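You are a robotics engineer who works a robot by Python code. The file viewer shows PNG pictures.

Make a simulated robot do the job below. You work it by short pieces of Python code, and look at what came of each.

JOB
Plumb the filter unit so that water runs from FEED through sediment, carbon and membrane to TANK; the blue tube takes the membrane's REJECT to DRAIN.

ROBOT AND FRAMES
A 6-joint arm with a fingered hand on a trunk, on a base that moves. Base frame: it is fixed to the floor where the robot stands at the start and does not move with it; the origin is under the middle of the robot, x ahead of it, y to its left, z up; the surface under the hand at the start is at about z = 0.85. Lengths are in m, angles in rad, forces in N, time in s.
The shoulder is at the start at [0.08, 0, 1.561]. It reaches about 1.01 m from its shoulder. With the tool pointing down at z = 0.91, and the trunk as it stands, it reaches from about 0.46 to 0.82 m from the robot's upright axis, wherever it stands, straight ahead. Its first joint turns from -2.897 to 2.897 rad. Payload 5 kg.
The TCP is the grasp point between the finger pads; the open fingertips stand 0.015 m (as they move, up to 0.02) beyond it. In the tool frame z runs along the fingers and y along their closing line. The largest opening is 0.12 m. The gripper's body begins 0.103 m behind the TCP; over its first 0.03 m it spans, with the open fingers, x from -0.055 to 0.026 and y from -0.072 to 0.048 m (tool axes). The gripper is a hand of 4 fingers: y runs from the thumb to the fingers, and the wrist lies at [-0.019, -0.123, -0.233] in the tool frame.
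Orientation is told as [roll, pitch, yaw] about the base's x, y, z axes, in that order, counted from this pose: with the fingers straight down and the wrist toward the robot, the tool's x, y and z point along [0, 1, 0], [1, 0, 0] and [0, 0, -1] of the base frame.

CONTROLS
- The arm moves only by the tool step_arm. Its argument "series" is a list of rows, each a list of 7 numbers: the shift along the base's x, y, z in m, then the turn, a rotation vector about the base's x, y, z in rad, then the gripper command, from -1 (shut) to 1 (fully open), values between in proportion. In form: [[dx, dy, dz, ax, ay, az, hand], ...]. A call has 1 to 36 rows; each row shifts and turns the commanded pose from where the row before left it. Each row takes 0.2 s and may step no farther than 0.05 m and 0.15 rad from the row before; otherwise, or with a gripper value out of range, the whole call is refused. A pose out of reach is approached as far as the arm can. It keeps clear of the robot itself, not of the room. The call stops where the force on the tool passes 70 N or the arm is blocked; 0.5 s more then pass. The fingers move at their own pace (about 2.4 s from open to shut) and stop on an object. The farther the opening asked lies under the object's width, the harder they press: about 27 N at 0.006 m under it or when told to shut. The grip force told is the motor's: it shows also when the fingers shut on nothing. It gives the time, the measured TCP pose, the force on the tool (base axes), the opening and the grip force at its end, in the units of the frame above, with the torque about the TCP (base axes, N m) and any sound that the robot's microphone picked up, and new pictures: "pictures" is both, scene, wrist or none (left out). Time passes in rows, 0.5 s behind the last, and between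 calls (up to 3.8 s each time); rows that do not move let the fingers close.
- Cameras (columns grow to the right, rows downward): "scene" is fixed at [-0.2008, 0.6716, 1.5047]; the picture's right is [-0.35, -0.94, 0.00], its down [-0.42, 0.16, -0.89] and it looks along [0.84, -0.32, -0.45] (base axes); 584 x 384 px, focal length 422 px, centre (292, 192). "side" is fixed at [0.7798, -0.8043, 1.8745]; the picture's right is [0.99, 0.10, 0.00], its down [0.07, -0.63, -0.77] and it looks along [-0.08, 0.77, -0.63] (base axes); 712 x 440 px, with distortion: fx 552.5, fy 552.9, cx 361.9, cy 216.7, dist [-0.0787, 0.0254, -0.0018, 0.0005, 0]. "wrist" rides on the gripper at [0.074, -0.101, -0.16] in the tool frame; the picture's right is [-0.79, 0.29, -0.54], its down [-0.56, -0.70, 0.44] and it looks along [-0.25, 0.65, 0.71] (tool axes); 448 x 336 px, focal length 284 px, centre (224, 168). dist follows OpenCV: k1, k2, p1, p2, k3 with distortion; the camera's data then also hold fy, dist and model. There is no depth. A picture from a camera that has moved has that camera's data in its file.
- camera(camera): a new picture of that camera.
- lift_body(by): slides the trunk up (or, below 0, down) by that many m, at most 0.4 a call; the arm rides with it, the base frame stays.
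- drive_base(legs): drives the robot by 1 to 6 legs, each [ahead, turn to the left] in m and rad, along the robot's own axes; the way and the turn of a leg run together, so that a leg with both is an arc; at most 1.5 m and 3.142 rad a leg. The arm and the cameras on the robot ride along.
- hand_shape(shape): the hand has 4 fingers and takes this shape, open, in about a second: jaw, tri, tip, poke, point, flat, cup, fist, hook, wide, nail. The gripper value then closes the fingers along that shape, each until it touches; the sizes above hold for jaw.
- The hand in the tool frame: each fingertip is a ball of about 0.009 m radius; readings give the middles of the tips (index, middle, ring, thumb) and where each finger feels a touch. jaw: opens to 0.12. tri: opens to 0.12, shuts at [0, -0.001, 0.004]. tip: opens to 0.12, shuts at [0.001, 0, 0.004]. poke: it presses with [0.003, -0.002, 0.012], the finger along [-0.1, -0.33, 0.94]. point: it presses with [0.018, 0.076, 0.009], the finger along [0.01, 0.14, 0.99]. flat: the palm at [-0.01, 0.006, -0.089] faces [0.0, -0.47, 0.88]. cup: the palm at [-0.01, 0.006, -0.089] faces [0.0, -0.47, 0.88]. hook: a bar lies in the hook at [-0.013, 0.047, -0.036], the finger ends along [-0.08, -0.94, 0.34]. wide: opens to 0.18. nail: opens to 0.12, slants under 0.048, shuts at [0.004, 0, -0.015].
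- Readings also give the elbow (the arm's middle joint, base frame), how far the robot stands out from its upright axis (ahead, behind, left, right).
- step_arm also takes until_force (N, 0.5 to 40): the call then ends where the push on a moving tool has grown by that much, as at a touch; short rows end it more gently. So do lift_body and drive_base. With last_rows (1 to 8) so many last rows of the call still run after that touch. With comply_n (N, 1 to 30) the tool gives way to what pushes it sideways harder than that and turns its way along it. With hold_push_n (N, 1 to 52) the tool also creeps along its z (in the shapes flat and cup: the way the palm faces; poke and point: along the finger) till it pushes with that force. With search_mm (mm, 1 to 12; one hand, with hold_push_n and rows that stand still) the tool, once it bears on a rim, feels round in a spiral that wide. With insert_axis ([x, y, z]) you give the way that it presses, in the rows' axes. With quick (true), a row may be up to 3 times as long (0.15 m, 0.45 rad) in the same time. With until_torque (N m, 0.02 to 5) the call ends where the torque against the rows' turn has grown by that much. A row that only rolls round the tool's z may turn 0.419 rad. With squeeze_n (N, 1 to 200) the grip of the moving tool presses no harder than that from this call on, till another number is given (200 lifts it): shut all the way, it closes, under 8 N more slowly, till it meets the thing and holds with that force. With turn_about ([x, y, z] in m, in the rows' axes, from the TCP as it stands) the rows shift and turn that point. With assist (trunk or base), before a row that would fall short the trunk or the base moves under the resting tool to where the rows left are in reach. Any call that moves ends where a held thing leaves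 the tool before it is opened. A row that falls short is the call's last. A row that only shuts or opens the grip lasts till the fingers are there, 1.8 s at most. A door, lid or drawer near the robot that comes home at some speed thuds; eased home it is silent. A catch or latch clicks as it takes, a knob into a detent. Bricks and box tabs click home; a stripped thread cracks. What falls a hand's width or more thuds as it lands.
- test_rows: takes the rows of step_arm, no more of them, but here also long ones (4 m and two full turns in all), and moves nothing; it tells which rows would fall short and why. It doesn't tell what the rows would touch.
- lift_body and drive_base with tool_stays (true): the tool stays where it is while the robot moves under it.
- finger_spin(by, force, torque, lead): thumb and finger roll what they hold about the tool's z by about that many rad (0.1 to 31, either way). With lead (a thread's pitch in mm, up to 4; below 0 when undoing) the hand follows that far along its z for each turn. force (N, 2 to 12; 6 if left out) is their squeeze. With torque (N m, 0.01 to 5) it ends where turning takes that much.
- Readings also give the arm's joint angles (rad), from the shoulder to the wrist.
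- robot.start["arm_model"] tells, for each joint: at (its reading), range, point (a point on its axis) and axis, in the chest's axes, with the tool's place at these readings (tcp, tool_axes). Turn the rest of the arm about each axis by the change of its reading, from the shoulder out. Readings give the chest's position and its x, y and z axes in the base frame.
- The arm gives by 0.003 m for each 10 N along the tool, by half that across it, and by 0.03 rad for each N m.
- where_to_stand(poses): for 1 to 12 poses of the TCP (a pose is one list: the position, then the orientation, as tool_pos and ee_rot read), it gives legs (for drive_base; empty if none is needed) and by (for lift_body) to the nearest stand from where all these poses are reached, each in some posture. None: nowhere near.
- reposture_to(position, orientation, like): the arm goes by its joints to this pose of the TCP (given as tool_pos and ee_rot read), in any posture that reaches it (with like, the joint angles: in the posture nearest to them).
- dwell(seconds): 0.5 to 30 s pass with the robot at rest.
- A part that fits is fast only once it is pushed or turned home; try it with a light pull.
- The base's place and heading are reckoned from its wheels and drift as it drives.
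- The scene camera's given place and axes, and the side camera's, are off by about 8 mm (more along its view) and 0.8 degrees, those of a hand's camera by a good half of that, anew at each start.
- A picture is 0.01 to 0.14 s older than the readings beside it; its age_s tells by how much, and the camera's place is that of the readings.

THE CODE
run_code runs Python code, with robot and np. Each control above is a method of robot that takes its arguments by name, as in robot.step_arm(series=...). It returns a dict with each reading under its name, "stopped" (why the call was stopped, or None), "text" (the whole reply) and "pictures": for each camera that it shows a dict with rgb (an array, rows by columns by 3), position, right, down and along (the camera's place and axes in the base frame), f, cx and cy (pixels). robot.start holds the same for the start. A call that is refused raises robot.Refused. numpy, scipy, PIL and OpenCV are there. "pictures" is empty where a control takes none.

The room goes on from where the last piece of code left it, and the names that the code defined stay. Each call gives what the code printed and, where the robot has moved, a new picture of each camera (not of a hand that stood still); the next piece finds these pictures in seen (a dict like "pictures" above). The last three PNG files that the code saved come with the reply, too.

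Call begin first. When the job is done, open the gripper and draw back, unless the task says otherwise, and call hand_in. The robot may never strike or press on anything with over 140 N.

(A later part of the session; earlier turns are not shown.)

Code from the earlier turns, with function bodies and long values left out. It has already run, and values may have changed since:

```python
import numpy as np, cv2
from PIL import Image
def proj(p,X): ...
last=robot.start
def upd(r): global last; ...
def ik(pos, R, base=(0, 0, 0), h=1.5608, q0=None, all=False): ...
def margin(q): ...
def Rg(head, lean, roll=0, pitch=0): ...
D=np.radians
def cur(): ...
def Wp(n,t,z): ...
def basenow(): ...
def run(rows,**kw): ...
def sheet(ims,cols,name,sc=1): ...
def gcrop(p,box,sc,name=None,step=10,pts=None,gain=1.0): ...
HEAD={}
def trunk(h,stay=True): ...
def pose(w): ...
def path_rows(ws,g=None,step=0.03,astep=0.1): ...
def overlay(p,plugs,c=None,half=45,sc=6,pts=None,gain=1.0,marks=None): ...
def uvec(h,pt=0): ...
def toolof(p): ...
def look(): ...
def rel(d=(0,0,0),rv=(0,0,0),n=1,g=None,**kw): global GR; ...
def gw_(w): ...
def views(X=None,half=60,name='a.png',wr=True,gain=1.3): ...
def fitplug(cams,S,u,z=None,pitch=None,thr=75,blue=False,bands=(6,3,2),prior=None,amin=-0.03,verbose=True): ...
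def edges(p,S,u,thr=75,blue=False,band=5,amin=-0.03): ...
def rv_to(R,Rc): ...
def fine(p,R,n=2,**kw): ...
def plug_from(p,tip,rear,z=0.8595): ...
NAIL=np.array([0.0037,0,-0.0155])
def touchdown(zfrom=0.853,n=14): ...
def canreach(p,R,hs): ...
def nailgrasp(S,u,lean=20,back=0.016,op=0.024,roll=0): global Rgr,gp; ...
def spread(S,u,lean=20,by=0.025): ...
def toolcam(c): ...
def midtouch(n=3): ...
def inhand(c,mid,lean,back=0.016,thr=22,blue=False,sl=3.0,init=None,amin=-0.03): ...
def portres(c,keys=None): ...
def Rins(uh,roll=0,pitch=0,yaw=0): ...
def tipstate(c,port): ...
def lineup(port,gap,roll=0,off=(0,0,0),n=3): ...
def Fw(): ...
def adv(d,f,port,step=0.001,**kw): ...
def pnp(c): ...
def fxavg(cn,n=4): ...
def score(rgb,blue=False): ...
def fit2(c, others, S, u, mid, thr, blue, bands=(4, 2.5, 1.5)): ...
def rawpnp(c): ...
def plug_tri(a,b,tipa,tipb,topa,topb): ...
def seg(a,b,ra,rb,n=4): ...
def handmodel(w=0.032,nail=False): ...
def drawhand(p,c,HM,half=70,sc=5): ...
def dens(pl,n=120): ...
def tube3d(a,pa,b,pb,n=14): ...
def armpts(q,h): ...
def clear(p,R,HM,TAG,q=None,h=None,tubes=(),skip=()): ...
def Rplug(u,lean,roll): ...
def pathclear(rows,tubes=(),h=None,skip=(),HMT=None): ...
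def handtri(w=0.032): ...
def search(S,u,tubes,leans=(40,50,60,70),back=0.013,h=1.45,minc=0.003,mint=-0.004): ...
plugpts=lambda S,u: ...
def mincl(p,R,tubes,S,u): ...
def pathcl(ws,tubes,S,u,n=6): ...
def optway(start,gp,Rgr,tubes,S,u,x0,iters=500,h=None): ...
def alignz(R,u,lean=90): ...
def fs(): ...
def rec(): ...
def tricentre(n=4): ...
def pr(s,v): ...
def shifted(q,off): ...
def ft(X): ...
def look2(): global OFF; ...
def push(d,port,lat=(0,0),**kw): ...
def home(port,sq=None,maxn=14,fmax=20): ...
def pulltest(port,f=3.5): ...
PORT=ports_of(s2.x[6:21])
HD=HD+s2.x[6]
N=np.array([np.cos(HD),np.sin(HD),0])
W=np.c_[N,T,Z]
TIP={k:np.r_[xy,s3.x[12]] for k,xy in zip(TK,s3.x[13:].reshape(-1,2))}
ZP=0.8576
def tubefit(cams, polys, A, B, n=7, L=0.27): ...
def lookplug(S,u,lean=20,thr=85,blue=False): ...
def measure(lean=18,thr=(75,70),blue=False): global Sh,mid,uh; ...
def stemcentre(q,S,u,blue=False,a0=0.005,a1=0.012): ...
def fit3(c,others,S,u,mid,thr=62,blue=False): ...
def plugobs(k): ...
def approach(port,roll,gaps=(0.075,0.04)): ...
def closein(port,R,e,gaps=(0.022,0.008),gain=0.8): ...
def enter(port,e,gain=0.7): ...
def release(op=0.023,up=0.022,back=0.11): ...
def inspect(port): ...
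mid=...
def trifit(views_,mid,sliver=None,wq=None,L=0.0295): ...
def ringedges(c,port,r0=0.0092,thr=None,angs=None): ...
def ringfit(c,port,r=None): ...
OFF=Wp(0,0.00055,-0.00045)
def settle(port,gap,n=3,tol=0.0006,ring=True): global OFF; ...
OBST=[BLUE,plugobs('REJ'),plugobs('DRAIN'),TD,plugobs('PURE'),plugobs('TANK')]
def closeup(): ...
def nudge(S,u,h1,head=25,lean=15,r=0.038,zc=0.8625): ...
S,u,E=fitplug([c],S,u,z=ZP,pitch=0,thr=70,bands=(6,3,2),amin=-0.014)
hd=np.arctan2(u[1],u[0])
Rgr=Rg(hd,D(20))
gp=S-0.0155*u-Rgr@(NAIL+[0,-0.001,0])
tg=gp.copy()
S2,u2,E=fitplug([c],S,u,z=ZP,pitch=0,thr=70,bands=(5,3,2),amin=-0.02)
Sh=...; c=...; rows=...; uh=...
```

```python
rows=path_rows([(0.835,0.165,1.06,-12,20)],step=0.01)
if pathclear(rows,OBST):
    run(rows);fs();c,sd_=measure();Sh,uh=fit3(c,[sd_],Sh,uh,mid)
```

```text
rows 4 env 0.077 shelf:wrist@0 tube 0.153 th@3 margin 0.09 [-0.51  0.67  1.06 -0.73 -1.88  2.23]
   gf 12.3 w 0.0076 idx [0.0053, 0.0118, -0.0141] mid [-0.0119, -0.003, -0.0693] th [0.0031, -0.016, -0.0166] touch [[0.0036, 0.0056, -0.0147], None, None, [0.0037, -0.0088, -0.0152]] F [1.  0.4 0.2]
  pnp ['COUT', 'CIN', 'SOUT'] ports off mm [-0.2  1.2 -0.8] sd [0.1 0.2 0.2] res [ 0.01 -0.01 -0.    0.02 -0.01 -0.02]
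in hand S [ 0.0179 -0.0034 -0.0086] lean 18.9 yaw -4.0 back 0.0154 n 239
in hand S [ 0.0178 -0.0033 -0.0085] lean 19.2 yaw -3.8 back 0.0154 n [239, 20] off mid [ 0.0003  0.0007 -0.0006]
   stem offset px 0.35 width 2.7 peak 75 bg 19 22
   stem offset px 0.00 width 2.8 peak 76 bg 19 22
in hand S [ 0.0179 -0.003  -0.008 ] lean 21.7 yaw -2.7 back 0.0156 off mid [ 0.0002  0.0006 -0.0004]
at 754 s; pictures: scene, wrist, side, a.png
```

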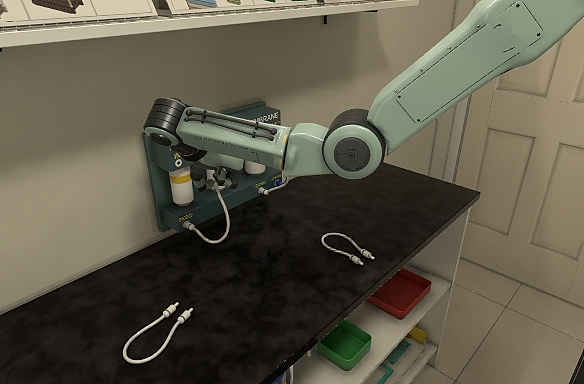

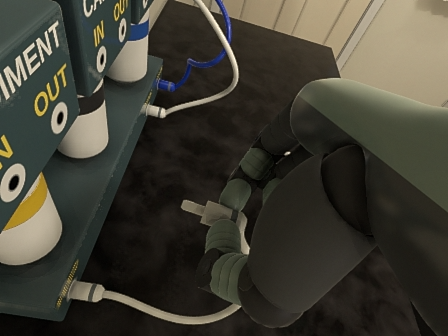

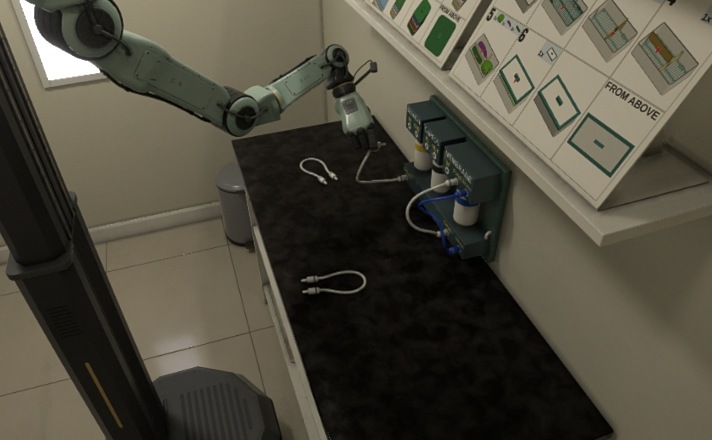

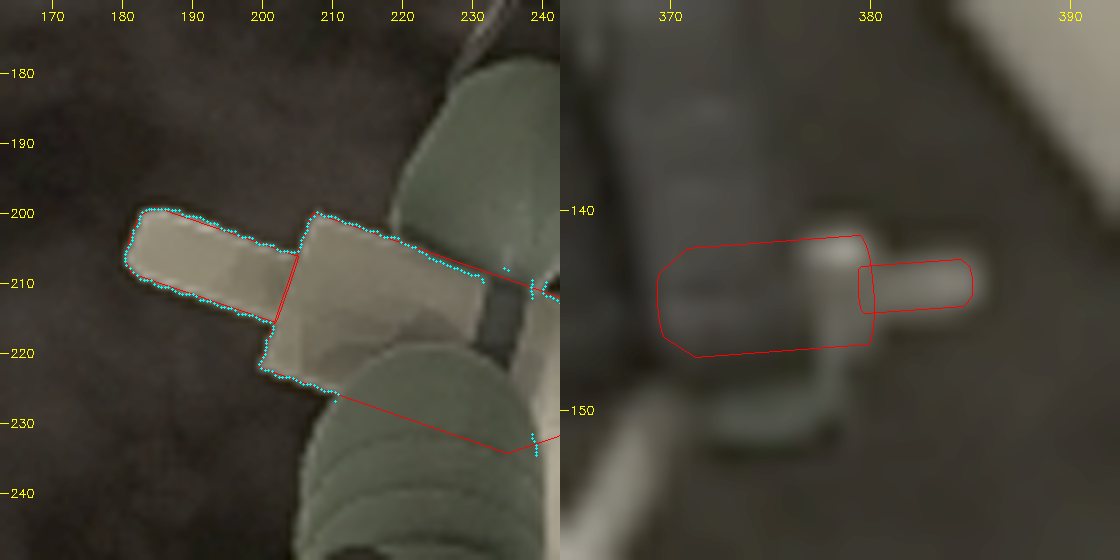

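```python
Sh=np.array([0.0179,-0.0031,-0.0082]);uh=uvec(D(-3.1))*1;uh=np.array([np.cos(D(20.8)),np.sin(D(-3.1)),np.sin(D(20.8))]);uh/=np.linalg.norm(uh)
c,e,R=approach('SIN',0,gaps=(0.06,0.03))
pf=PORT['SIN']+0.022*N-R@(Sh+0.015*uh);print(canreach(pf,R,[last['chest position'][2]]))
rel(Wp(-0.008-e[0],-e[1]*0.8,-e[2]*0.8),n=4,until_force=3)
c,e=settle('SIN',0.007)
Image.fromarray(overlay(c,[(c['tp']+c['tR']@Sh,c['tR']@uh)],c=(190,205),half=45,sc=7,gain=1.3,marks=proj(c,PORT['SIN']))).save('a.png')
```

```text
rows 4 env 0.076 shelf:wrist@3 tube 0.157 th@0 margin 0.14 [-0.52  0.68  1.11 -0.75 -1.83  2.09]
final clearance ((np.float64(0.003590111316705648), 'heads:th'), (np.float64(0.15938272943388107), np.str_('th')))
  pnp ['COUT', 'CIN', 'SOUT', 'SIN'] ports off mm [ 0.9  0.1 -0.1] sd [0.1 0.1 0.1] res [-0.06 -0.08 -0.04  0.    0.01  0.02  0.06  0.03]
  tip rel port (n,t,z) mm [-60.8  -1.8  -0. ] head -0.1 pitch 0.1
  pnp ['SIN'] ports off mm [1.1 0.4 0.1] sd [0.4 0.7 1.3] res [0. 0.]
  tip rel port (n,t,z) mm [-30.3  -1.    0.4] head -0.1 pitch 0.1
[(1.5521, np.float64(0.44))]
  no ports
  tip rel port (n,t,z) mm [-8.1  0.5 -0.3] head -0.1 pitch 0.0
  no ports
  tip rel port (n,t,z) mm [-6.3 -0.8 -0.4] head -0.1 pitch 0.1
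  no ports
  tip rel port (n,t,z) mm [-6.4 -0.8 -0.4] head -0.1 pitch 0.1
  no ports
  tip rel port (n,t,z) mm [-7.9  1.7 -0.1] head -0.1 pitch 0.1
at 763 s; pictures: scene, wrist, side, a.png
```

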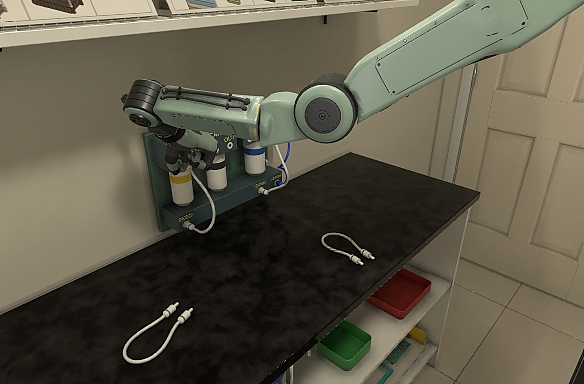

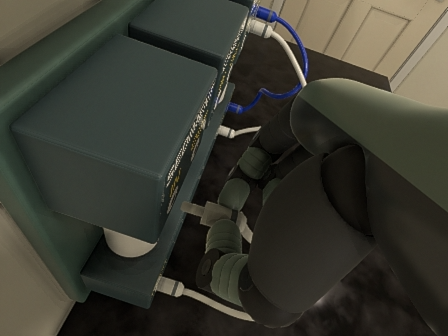

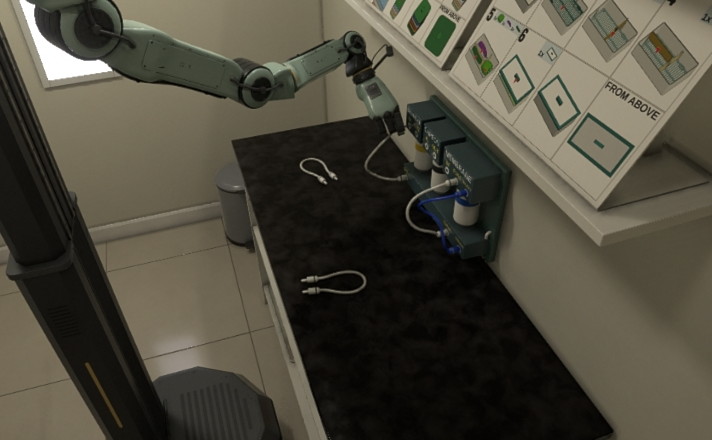

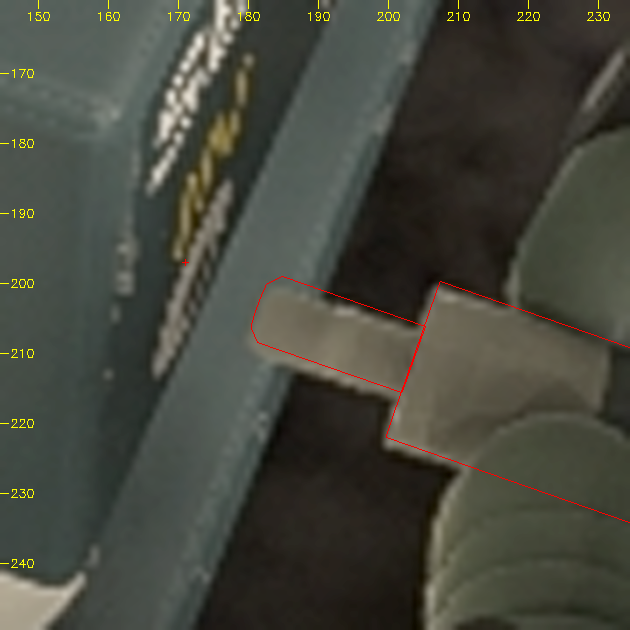

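```python
mid=midtouch();c=look2();sd_=fxavg('side',5);sc_=fxavg('scene',5)
S1,u1,im=inhand(c,mid,21,thr=72,init=(Sh,uh))
print('tip',S1+0.015*u1,'was',Sh+0.015*uh)
c0=look();Sw,uw=c0['tp']+c0['tR']@S1,c0['tR']@u1
sheet([overlay(p_,[(Sw,uw)],c=proj(p_,PORT['SIN']),half=14,sc=20,gain=1.6,marks=proj(p_,PORT['SIN'])) for p_ in (sd_,sc_)]+[cv2.resize(im,(560,560))],3,'a.png')
print((Sw+0.015*uw-PORT['SIN'])@W,OFF@W)
```

```text
no ports
in hand S [ 0.0179 -0.0036 -0.0075] lean 20.6 yaw -2.8 back 0.0154 n 238
tip [ 0.0319 -0.0043 -0.0023] was [ 0.0319 -0.0039 -0.0029]
[-0.0066  0.0024 -0.0007] [0.0011 0.0004 0.0001]
at 764 s; pictures: scene, wrist, side, a.png
```

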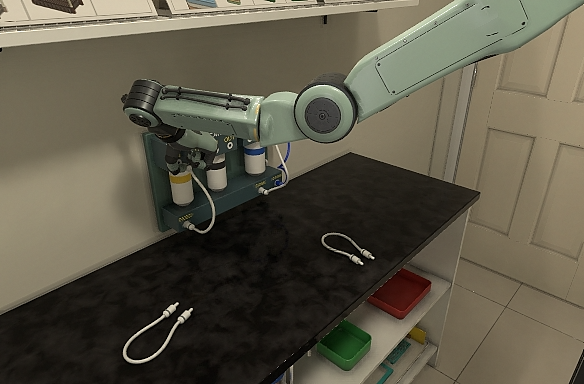

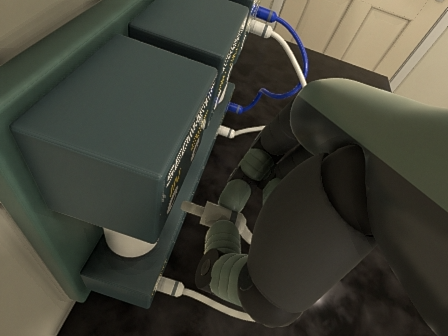

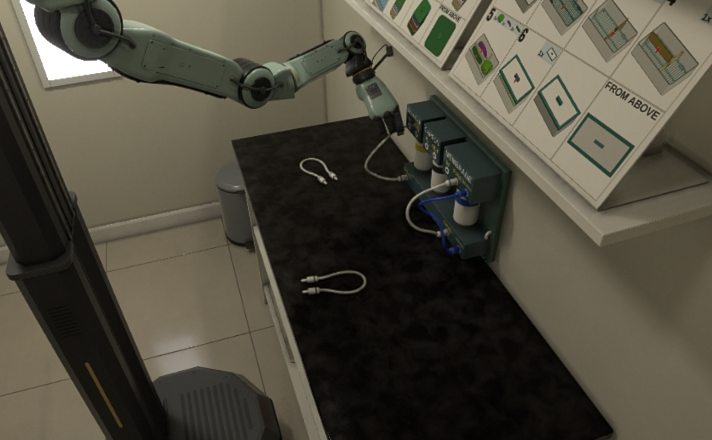

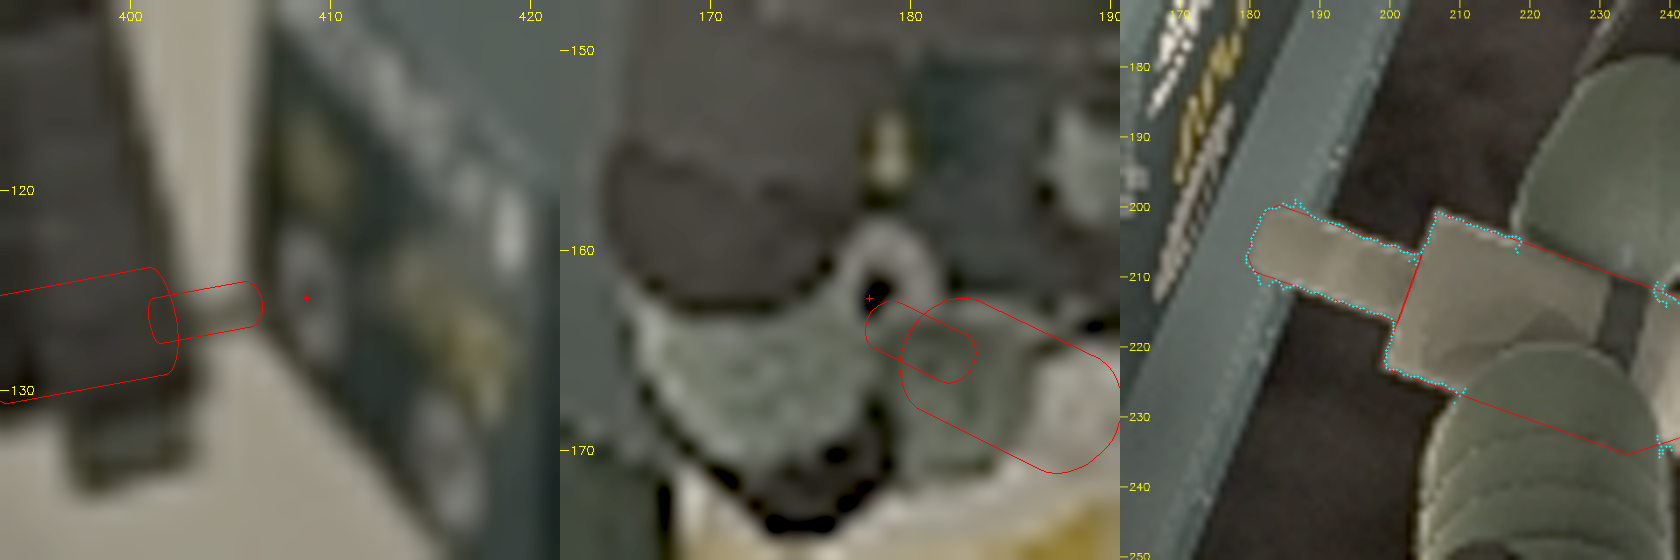

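```python
Sh,uh=S1,u1
rel(Wp(0.003,-0.0014,0.001),n=2);upd(robot.dwell(seconds=0.5));c=look2();e=tipstate(c,'SIN')
Image.fromarray(overlay(c,[(c['tp']+c['tR']@Sh,c['tR']@uh)],c=(190,205),half=30,sc=11,gain=1.3,marks=proj(c,PORT['SIN']))).save('a.png')
```

```text
no ports
  tip rel port (n,t,z) mm [-4.4 -0.1  0.3] head -0.4 pitch 0.2
at 765 s; pictures: scene, wrist, side, a.png
```

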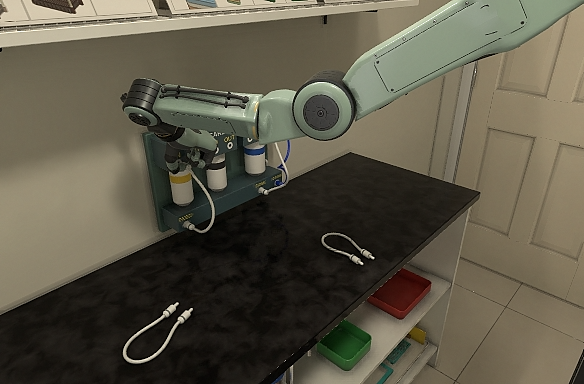

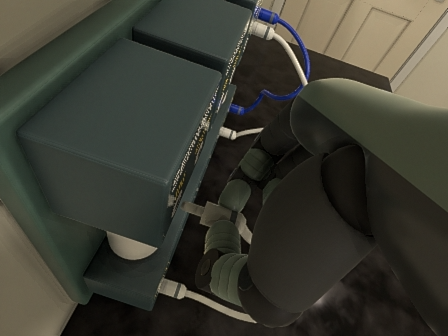

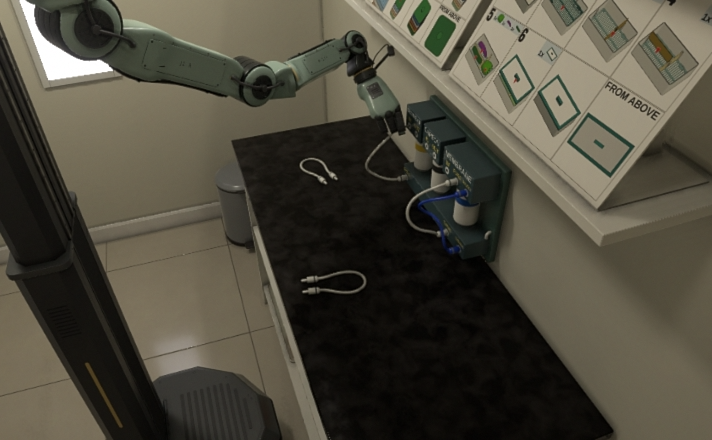

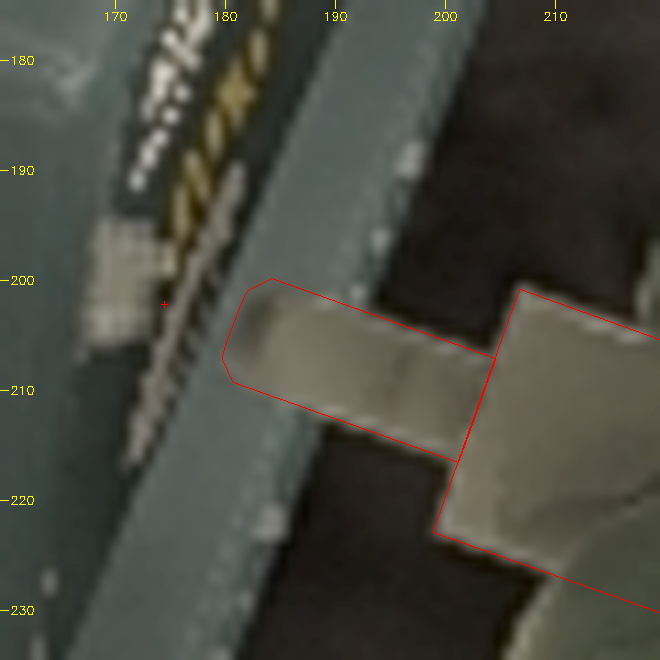

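```python
OFF=OFF-0.0015*N
rel(N*0.014,n=14,until_force=2);c=look2();e=tipstate(c,'SIN');fs()
Image.fromarray(overlay(c,[(c['tp']+c['tR']@Sh,c['tR']@uh)],c=(195,208),half=35,sc=9,gain=1.3,marks=proj(c,PORT['SIN']))).save('a.png')
if e[0]>0.003:
    ok=home('SIN',19);print(ok)
    if ok: pulltest('SIN')
    c=look2();Image.fromarray(overlay(c,[(PORT['SIN'],N)],c=(205,208),half=45,sc=7,gain=1.3)).save('b.png')
```

```text
STOPPED stopped in row 11: the force on the tool changed by as much as was asked; the commanded pose now lies on the row's line, as far along as the tool got
  no ports
  tip rel port (n,t,z) mm [ 5.2 -1.   0.2] head -0.4 pitch 0.3
   gf 16.4 w 0.0064 idx [0.0047, 0.0107, -0.0142] mid [-0.0119, -0.003, -0.0693] th [0.003, -0.0168, -0.0169] touch [[0.0048, 0.0049, -0.0126], None, None, [0.0025, -0.0096, -0.0137]] F [-0.9  0.1 -1.1]
  e [ 5.4 -0.5  1.4] F [-3.7 -0.5 -0.7] gf 19.4 touch [0.0069, 0.0059, -0.0131] None [0.0045, -0.0089, -0.0126] []
  e [ 7.6 -0.6  0.7] F [-4.9 -1.3 -0.8] gf 19.0 touch [0.0068, 0.0048, -0.0129] None [0.0051, -0.0086, -0.0118] []
  e [ 8.7 -1.2  0.3] F [-5.6 -1.1  0.4] gf 18.8 touch [0.0065, 0.0051, -0.0134] None [0.005, -0.0091, -0.0121] []
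  e [ 8.9 -1.   0.3] F [-8.1 -1.3  0. ] gf 19.1 touch [0.0068, 0.0047, -0.013] None [0.0037, -0.0088, -0.0126] []
  e [10.1 -0.6 -0.7] F [-13.3  -0.8  -0. ] gf 18.7 touch [0.0071, 0.0052, -0.0125] None [0.0043, -0.0089, -0.0131] []
  e [10.9 -0.8 -0.3] F [-15.5  -0.   -0.5] gf 19.2 touch [0.0082, 0.0051, -0.0116] None [0.0045, -0.009, -0.0129] []
  e [11.8 -0.6 -0. ] F [-16.2   0.5   0.1] gf 19.0 touch [0.0084, 0.0051, -0.012] None [0.0046, -0.009, -0.0138] []
  e [15.6 -0.6  0.5] F [-11.9   1.   -1. ] gf 18.5 touch [0.0078, 0.0052, -0.0109] None [0.0055, -0.0092, -0.0121] ['heard: snap']
  e [15.8 -0.5  0.4] F [-13.4   1.2   0.1] gf 19.5 touch [0.0081, 0.0052, -0.0113] None [0.0045, -0.0091, -0.012] []
True
  e [15.2 -0.5  0.4] F [-8.2  1.1  0. ] gf 19.1 touch [0.0078, 0.0046, -0.0111] None [0.0061, -0.0086, -0.0116] []
  e [15.  -0.2  1. ] F [-1.2  1.5 -1.7] gf 18.8 touch [0.0092, 0.0056, -0.0105] None [0.0067, -0.0092, -0.0112] []
  e [14.5 -0.2  0.8] F [ 1.9  2.6 -0.4] gf 18.8 touch [0.0085, 0.0046, -0.0106] None [0.0065, -0.0087, -0.012] []
  e [14.5  0.3  0.9] F [ 3.8  2.1 -1.1] gf 19.0 touch [0.0091, 0.0051, -0.0114] None [0.0074, -0.0086, -0.0116] []
HOLDS
  e [14.7  0.3  0.8] F [-1.1  2.1 -0.3] gf 19.2 touch [0.009, 0.005, -0.0113] None [0.0068, -0.0091, -0.0118] []
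  no ports
at 778 s; pictures: scene, wrist, side, a.png, b.png
```

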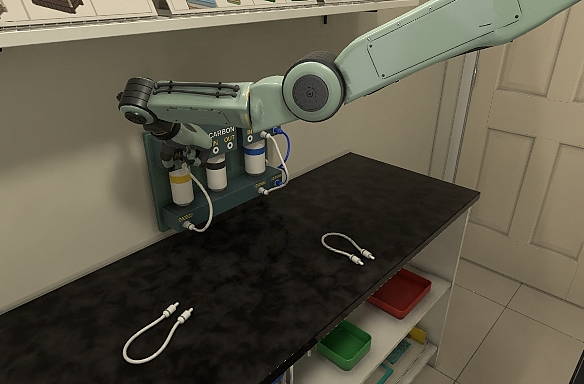

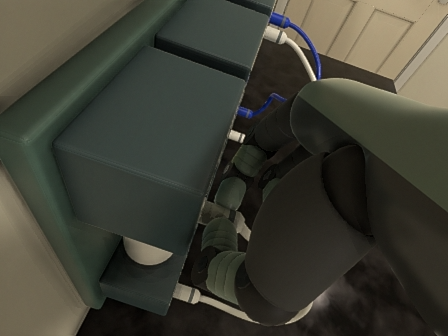

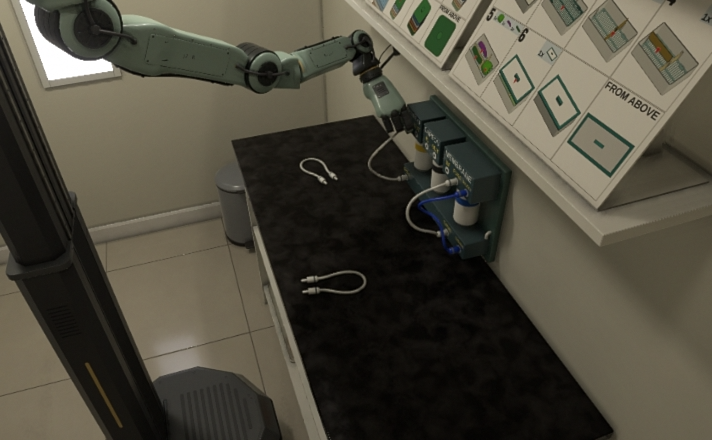

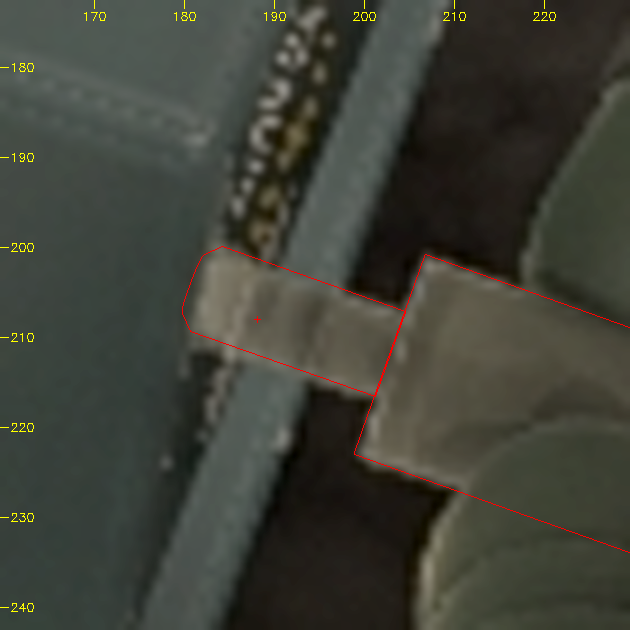

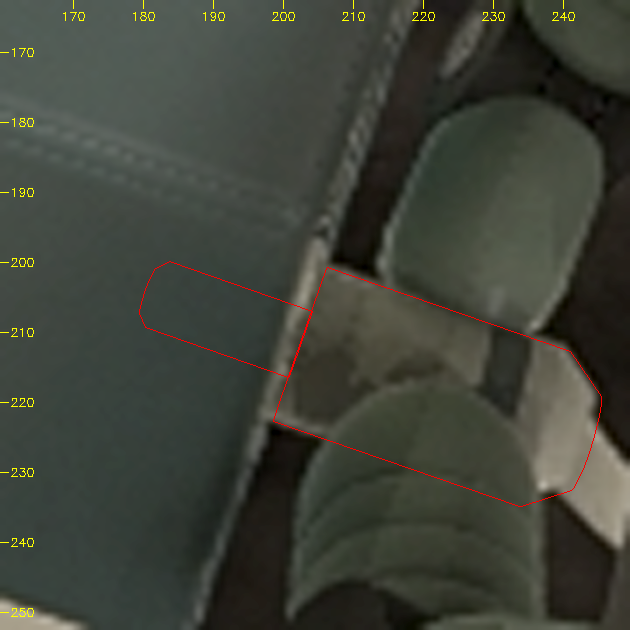

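```python
release(back=0.06)
p,R=cur();rows=path_rows([(0.80,0.15,1.11,15,25)],step=0.02)
if pathclear(rows,OBST): run(rows)
inspect('SIN');views(Wp(0.88,0.18,1.02),half=60)
```

```text
gf 0.1 w 0.0246 idx [0.0037, 0.0209, -0.0154] mid [-0.0118, -0.0045, -0.0557] th [0.003, -0.0218, -0.0159] touch [None, None, None, None] F [-0.3  0.5  0.3]
  err [-0.0019 -0.001   0.0014] 0.003
  rows 4 env 0.058 shelf:wrist@0 tube 0.195 mid@3 margin 0.16 [-0.5   0.36  1.7  -0.74 -1.75  1.7 ]
  pnp ['MIN', 'COUT', 'CIN', 'SOUT'] ports off mm [0.9 1.  0. ] sd [0.2 0.2 0.2] res [ 0.05  0.04 -0.01  0.05  0.01 -0.02 -0.02 -0.04]
at 786 s; pictures: scene, wrist, side, b.png, a.png
```

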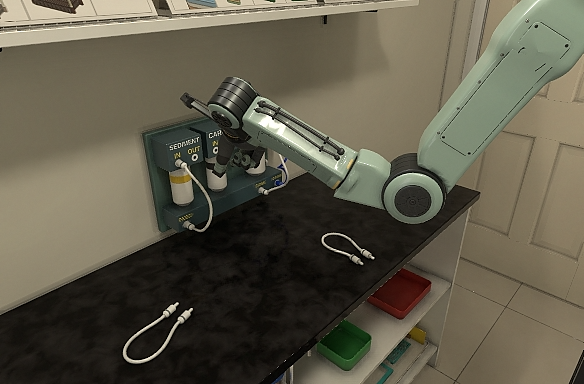

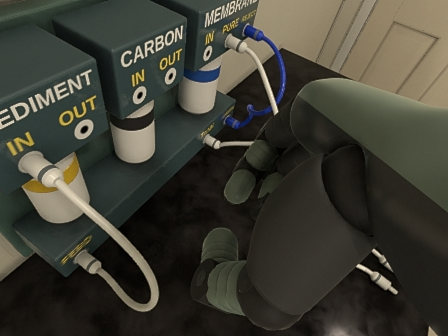

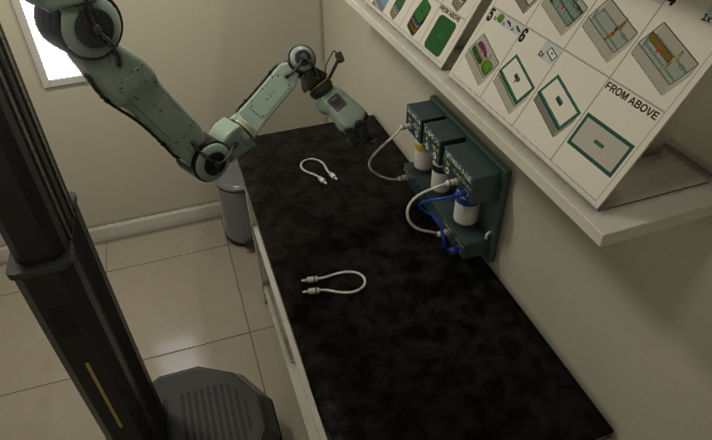

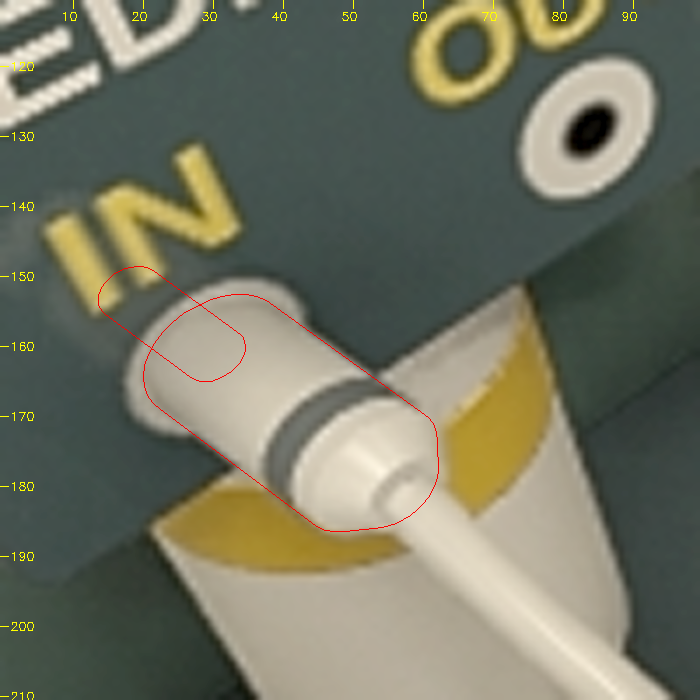

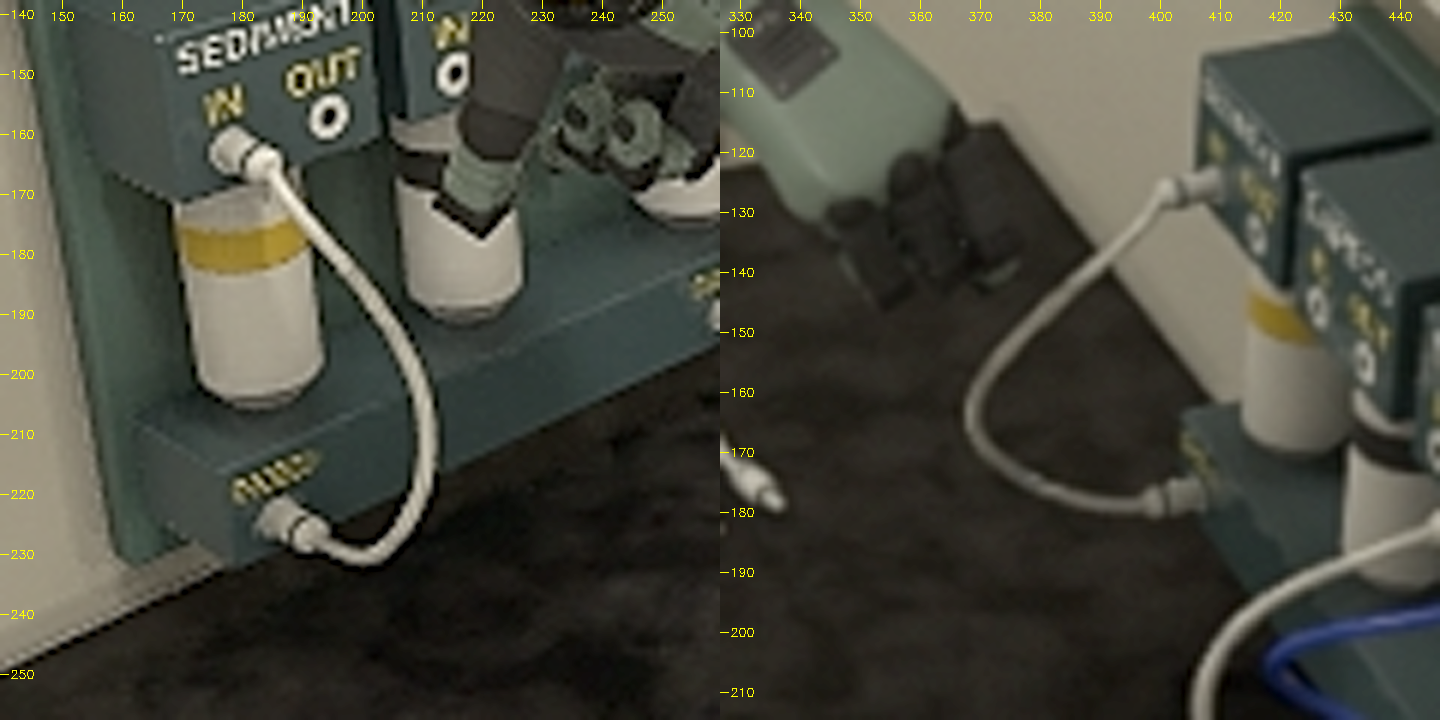

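```python
sc_=fxavg('scene',4);sd_=fxavg('side',4)
polys=[[(184.5,165.5),(189,173),(197,182),(204,192),(209,202),(211,212),(209,221),(205,227.5),(200,230.5),(193,228)],[(400,127),(394,133),(385,141),(376,150),(370,158),(368.5,165),(372,171),(380,176),(390,178.5),(397,178.5)]]
TUBA=tubefit([sc_,sd_],polys,PORT['SIN']-0.026*N,PORT['FEED']-0.028*N);print(np.round(TUBA[::8]@W,3))
OBST+=[TUBA,plugobs('SIN')]
for k in TIP: print(k,np.round(TIP[k]@W,4),round(np.degrees(HEAD[k]-HD),1) if abs(HEAD[k])<7 else HEAD[k])
for nm,a,b_ in (('t3 upper',(300.5,280),(318,278.5)),('t3 lower',(302,291.3),(319,290))):
    s_,v_=plug_from(sd_,a,b_,z=ZP);s_,v_,E=fitplug([sd_,sc_],s_,v_,z=ZP,pitch=0,thr=[55,90],bands=(3,2,1.5));print(nm,(s_+0.015*v_)@W)
Image.fromarray(gcrop(sd_,(285,145,385,305),6,gain=1.3)).save('a.png')
```

```text
len 0.269 rms 0.11
[[0.92  0.189 1.1  ]
 [0.898 0.188 1.083]
 [0.876 0.186 1.067]
 [0.855 0.185 1.05 ]
 [0.837 0.186 1.029]
 [0.828 0.19  1.005]
 [0.833 0.196 0.979]
 [0.849 0.199 0.957]
 [0.87  0.196 0.94 ]
 [0.895 0.192 0.93 ]]
Traceback (most recent call last):
  File "code161", line 5, in <module>
    for k in TIP: print(k,np.round(TIP[k]@W,4),round(np.degrees(HEAD[k]-HD),1) if abs(HEAD[k])<7 else HEAD[k])
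                                                                                      ~~~~^^^
KeyError: 't1a'
at 786 s; pictures: none, as the robot has not moved
```

```python
print({k:np.round(v@W,3).tolist() for k,v in TIP.items()})
PL={}
for nm,a,b_ in (('t3 upper',(300.5,280),(318,278.5)),('t3 lower',(302,291.3),(319,290)),('t1 a',(326,183.5),(318,177)),('t1 b',(337,179),(329,171.5))):
    s_,v_=plug_from(sd_,a,b_,z=ZP);s_,v_,E=fitplug([sd_,sc_],s_,v_,z=ZP,pitch=0,thr=[55,90],bands=(3,2,1.5));print(nm,(s_+0.015*v_)@W);PL[nm]=(s_,v_)
sheet([overlay(sd_,[PL['t3 upper'],PL['t3 lower']],c=(332,285),half=40,sc=7,gain=1.3),overlay(sd_,[PL['t1 a'],PL['t1 b']],c=(320,170),half=28,sc=10,gain=1.3)],2,'a.png')
```

```text
{'t1a': [0.773, 0.343, 0.858], 't1b': [0.734, 0.333, 0.858], 't2a': [0.596, 0.141, 0.858], 't2b': [0.569, 0.174, 0.858], 't3a': [0.546, -0.098, 0.858], 't3b': [0.554, -0.058, 0.858], 't4a': [0.998, -0.242, 0.858], 't4b': [0.974, -0.276, 0.858], 'ba': [0.918, -0.334, 0.858], 'bb': [0.878, -0.338, 0.858]}
fit n [74, 72] rms 0.26 S [ 0.5657 -0.0599  0.8577] head 171.1 pitch 0.0
t3 upper [ 0.5509 -0.0576  0.8577]
fit n [75, 72] rms 0.24 S [ 0.5584 -0.0997  0.8577] head 170.1 pitch 0.0
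t3 lower [ 0.5436 -0.0971  0.8577]
fit n [43, 79] rms 0.21 S [0.7312 0.3441 0.8576] head -73.4 pitch -0.0
t1 a [0.7355 0.3297 0.8576]
fit n [42, 80] rms 0.21 S [0.7701 0.3549 0.8576] head -74.2 pitch -0.0
t1 b [0.7742 0.3404 0.8576]
at 786 s; pictures: a.png
```

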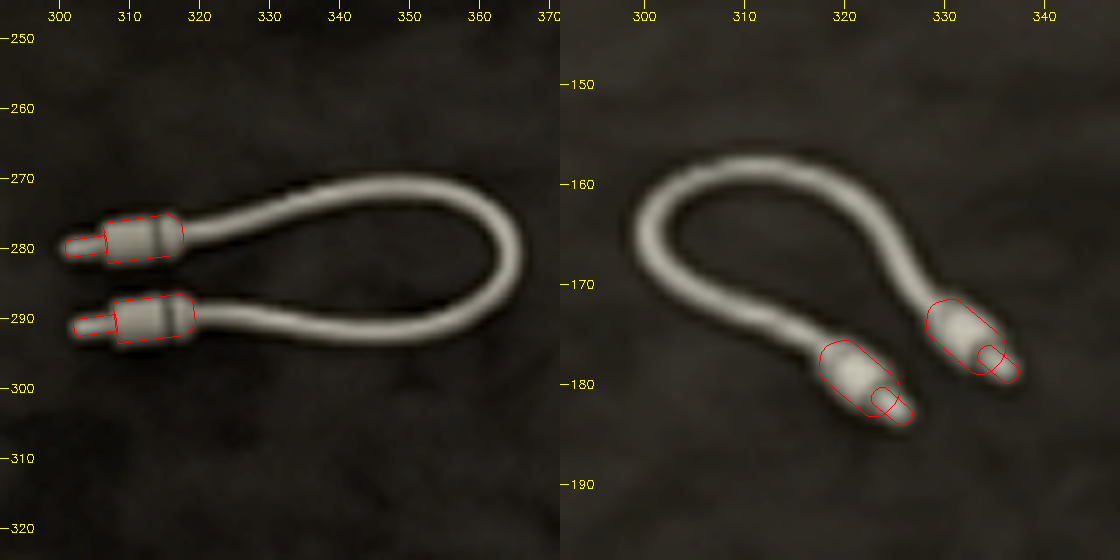

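```python
HM,TAG=handmodel(0.024,nail=True);S,u=PL['t3 lower']
rows=path_rows([(0.74,0.08,1.05,40,20),(0.68,0.0,1.0,90,15),(0.63,-0.08,0.97,135,18),(0.60,-0.105,0.95,170,20)],step=0.025,astep=0.1)
if pathclear(rows,OBST):
    run(rows);S,u=lookplug(S,u)
    print(last['joint angles'],last['elbow'])
```

```text
rows 29 env 0.104 table:th@28 tube 0.089 th@0 margin -0.07 [ 0.49  0.35  1.28  0.59 -2.08 -1.6 ]
at 786 s; pictures: none, as the robot has not moved
```

```python
b=basenow()[0];hd=np.arctan2(u[1],u[0])
for ln in (10,15,20):
  for nm,d_,dz in (('grasp',0.0165,-0.014),('+25',0.0165,0.012),('look',0.042,0.03),('hi',0.042,0.07)):
    R=Rg(hd,D(ln));p=S-d_*u+[0,0,dz]
    print(ln,nm,[(h,round(margin(ik(p,R,b,h,all=True)[1]),2)) for h in (1.45,1.5,1.555)])
for w in [(0.63,-0.08,0.97,135,18),(0.62,-0.10,0.92,150,18),(0.60,-0.105,0.9,170,20)]:
    p,R=pose(w);print(w,margin(ik(p,R,b,1.555,all=True)[1]))
```

```text
10 grasp [(1.45, np.float64(-0.04)), (1.5, np.float64(0.08)), (1.555, np.float64(0.23))]
10 +25 [(1.45, np.float64(-0.1)), (1.5, np.float64(0.02)), (1.555, np.float64(0.16))]
10 look [(1.45, np.float64(-0.11)), (1.5, np.float64(0.0)), (1.555, np.float64(0.14))]
10 hi [(1.45, np.float64(-0.2)), (1.5, np.float64(-0.09)), (1.555, np.float64(0.04))]
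15 grasp [(1.45, np.float64(-0.07)), (1.5, np.float64(0.05)), (1.555, np.float64(0.21))]
15 +25 [(1.45, np.float64(-0.13)), (1.5, np.float64(-0.01)), (1.555, np.float64(0.13))]
15 look [(1.45, np.float64(-0.14)), (1.5, np.float64(-0.03)), (1.555, np.float64(0.12))]
15 hi [(1.45, np.float64(-0.23)), (1.5, np.float64(-0.12)), (1.555, np.float64(0.01))]
20 grasp [(1.45, np.float64(-0.1)), (1.5, np.float64(0.03)), (1.555, np.float64(0.2))]
20 +25 [(1.45, np.float64(-0.16)), (1.5, np.float64(-0.04)), (1.555, np.float64(0.12))]
20 look [(1.45, np.float64(-0.17)), (1.5, np.float64(-0.05)), (1.555, np.float64(0.1))]
20 hi [(1.45, np.float64(-0.26)), (1.5, np.float64(-0.15)), (1.555, np.float64(-0.01))]
(0.63, -0.08, 0.97, 135, 18) 0.2034048617229307
(0.62, -0.1, 0.92, 150, 18) 0.17250991553910766
(0.6, -0.105, 0.9, 170, 20) 0.06916553616225407
at 786 s; pictures: none, as the robot has not moved
```

```python
def lookplug(S,u,lean=20,thr=85,hi=0.07):
    hd=np.arctan2(u[1],u[0]);R=Rg(hd,D(lean))
    rows=path_rows(([(S-0.042*u+[0,0,hi],R)] if hi else [])+[(S-0.042*u+[0,0,0.03],R)],step=0.025)
    if not pathclear(rows,OBST): raise Exception('path')
    run(rows);upd(robot.dwell(seconds=0.5));c=look()
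    S,u,E=fitplug([c],S,u,z=ZP,pitch=0,thr=thr,bands=(8,4,2))
    Image.fromarray(overlay(c,[(S,u)],pts=E[0],half=70,sc=6,gain=1.2)).save('a.png')
    if len(E[0])<180: raise Exception('poor fit')
    return S,u
rows=path_rows([(0.74,0.08,1.05,40,20),(0.68,0.0,1.0,90,15),(0.63,-0.08,0.95,135,18),(0.615,-0.105,0.91,155,20)],step=0.025,astep=0.1)
if pathclear(rows,OBST):
    run(rows);S,u=lookplug(S,u,hi=None)
```

```text
rows 26 env 0.064 table:th@25 tube 0.089 th@0 margin 0.14 [ 0.54  0.32  1.2   0.64 -1.87 -1.47]
  rows 3 env 0.041 table:th@2 tube 0.128 palm@0 margin 0.09 [ 0.5   0.38  1.05  0.54 -1.91 -1.72]
fit n [247] rms 0.17 S [ 0.5589 -0.0995  0.8576] head 169.5 pitch 0.0
at 794 s; pictures: scene, wrist, side, a.png
```

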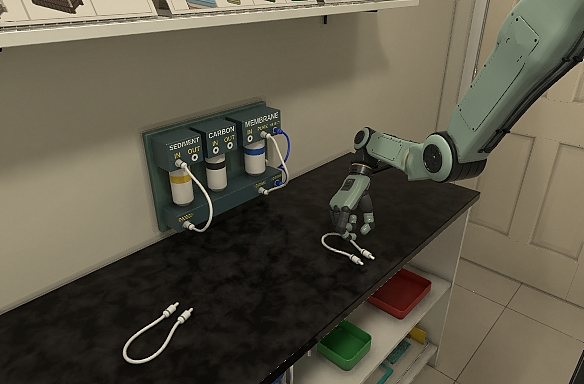

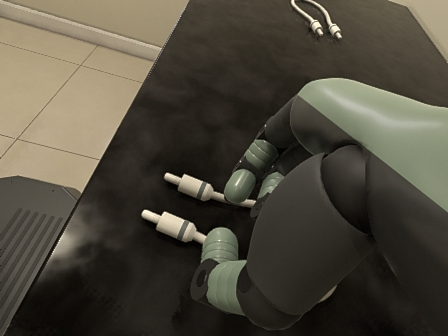

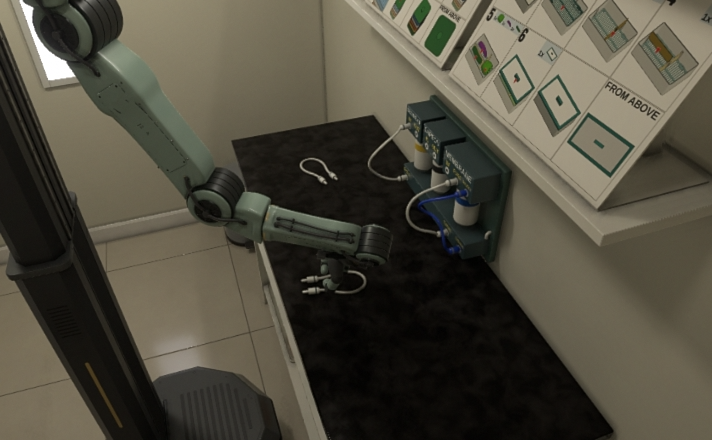

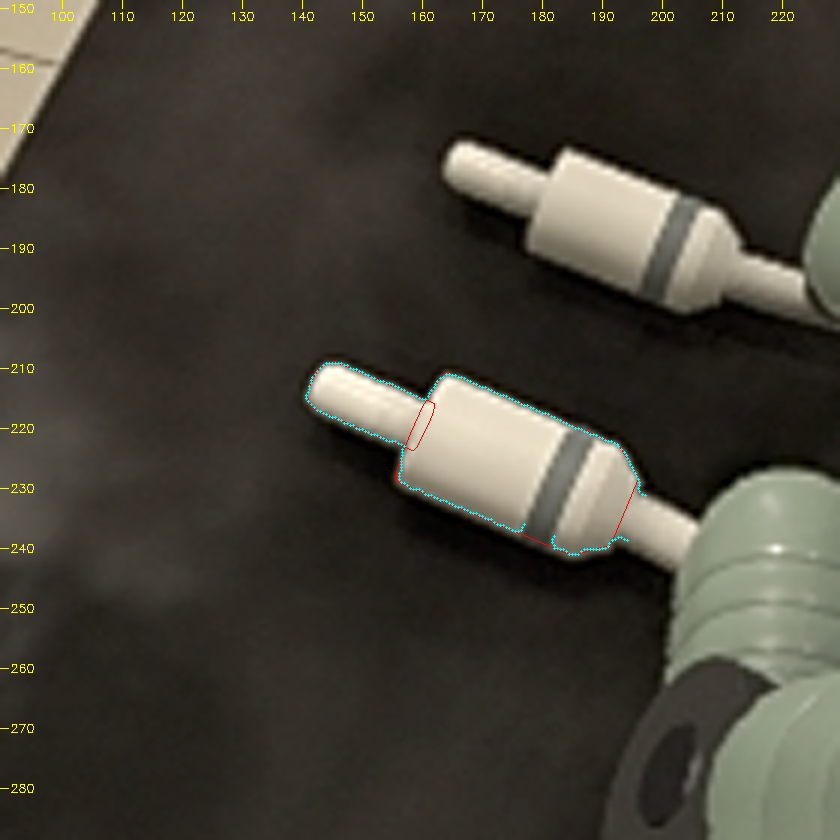

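```python
spread(S,u)
rel(n=2,g=gw_(0.024))
S,u=lookplug(S,u,hi=None)
```

```text
tip [ 0.0004  0.0424 -0.0008]
  err [ 0.0024  0.0009 -0.0019] 0.005
  rows 2 env 0.041 table:th@1 tube 0.138 palm@1 margin 0.06 [ 0.5   0.38  1.05  0.54 -1.91 -1.71]
fit n [246] rms 0.32 S [ 0.5593 -0.0992  0.8575] head 169.3 pitch 0.0
at 805 s; pictures: scene, wrist, side, a.png
```

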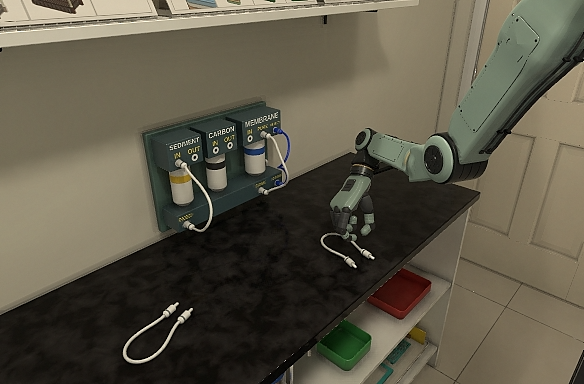

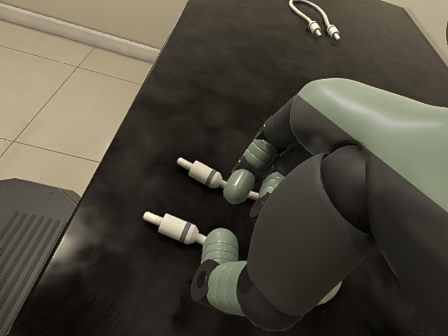

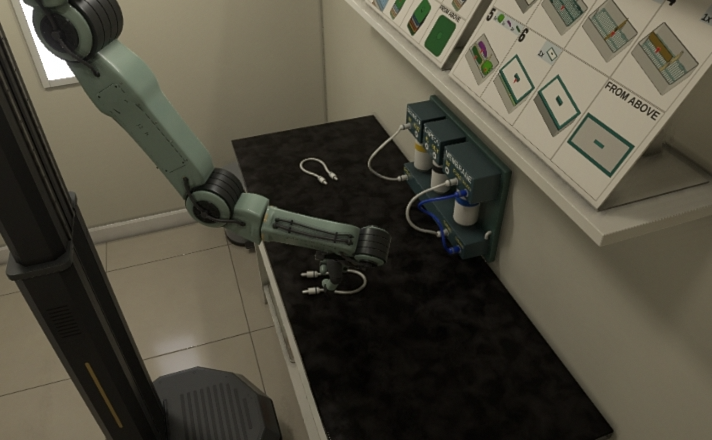

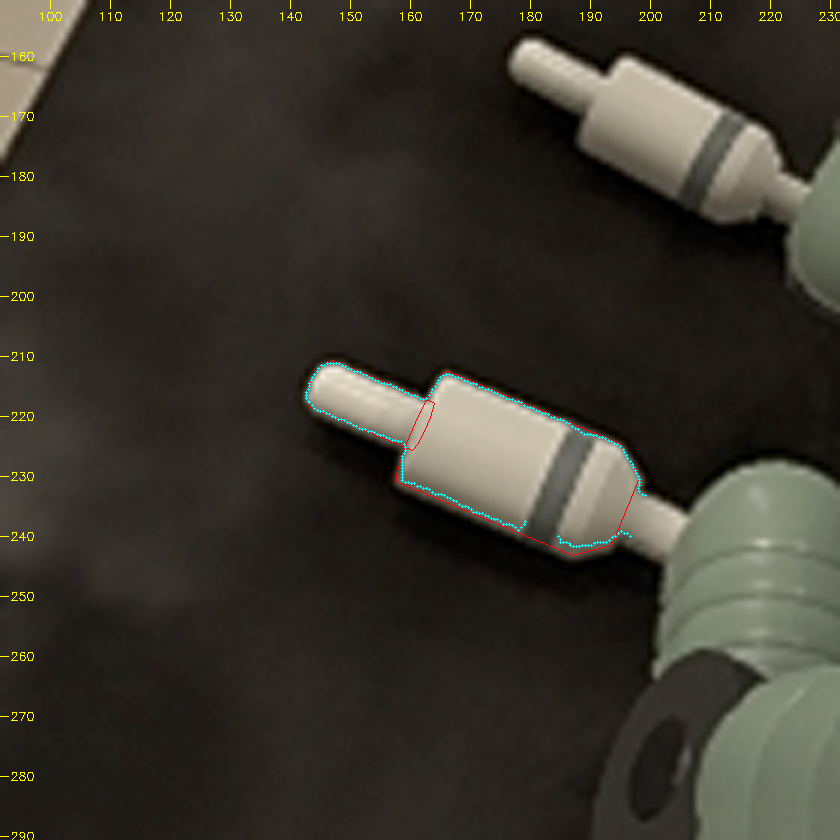

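```python
c=nailgrasp(S,u,back=0.0165)
Image.fromarray(overlay(c,[(S,u)],half=60,sc=5,gain=1.3)).save('a.png')
if (c['tp']-gp)[2]<0.0045: closeup()
```

```text
err [-0.0015  0.0022  0.0009] 0.003
STOPPED stopped in row 8: the force on the tool changed by as much as was asked; the commanded pose now lies on the row's line, as far along as the tool got
err [-0.0008  0.0007  0.003 ] touch [None, None, None, [-0.0021, -0.014, -0.006]]
   gf 4.7 w 0.0102 idx [0.005, 0.0113, -0.0151] mid [-0.0108, -0.0024, -0.0643] th [0.0033, -0.0166, -0.017] touch [[0.0033, 0.0069, -0.0134], None, None, [0.0015, -0.0102, -0.0115]] F [-0.2  0.   3. ]
   gf 2.7 w 0.0085 idx [0.0053, 0.0118, -0.0139] mid [-0.0117, -0.0038, -0.0637] th [0.0028, -0.0171, -0.0168] touch [[0.0037, 0.0055, -0.0139], None, None, [0.0032, -0.0101, -0.0151]] F [-0.4 -0.1 -0.1]
   gf 6.0 w 0.0082 idx [0.0051, 0.0123, -0.015] mid [-0.0112, -0.0032, -0.0688] th [0.0036, -0.0169, -0.0165] touch [[0.0052, 0.0044, -0.0144], None, None, [0.0028, -0.0101, -0.0146]] F [-0.3 -0.1 -0. ]
   gf 12.5 w 0.0069 idx [0.0063, 0.0106, -0.0141] mid [-0.0112, -0.0032, -0.0688] th [0.0027, -0.0165, -0.0173] touch [[0.0055, 0.0047, -0.0139], None, None, [0.0031, -0.0084, -0.0149]] F [ 0.1 -0.2 -0.3]
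at 815 s; pictures: scene, wrist, side, a.png, b.png
```

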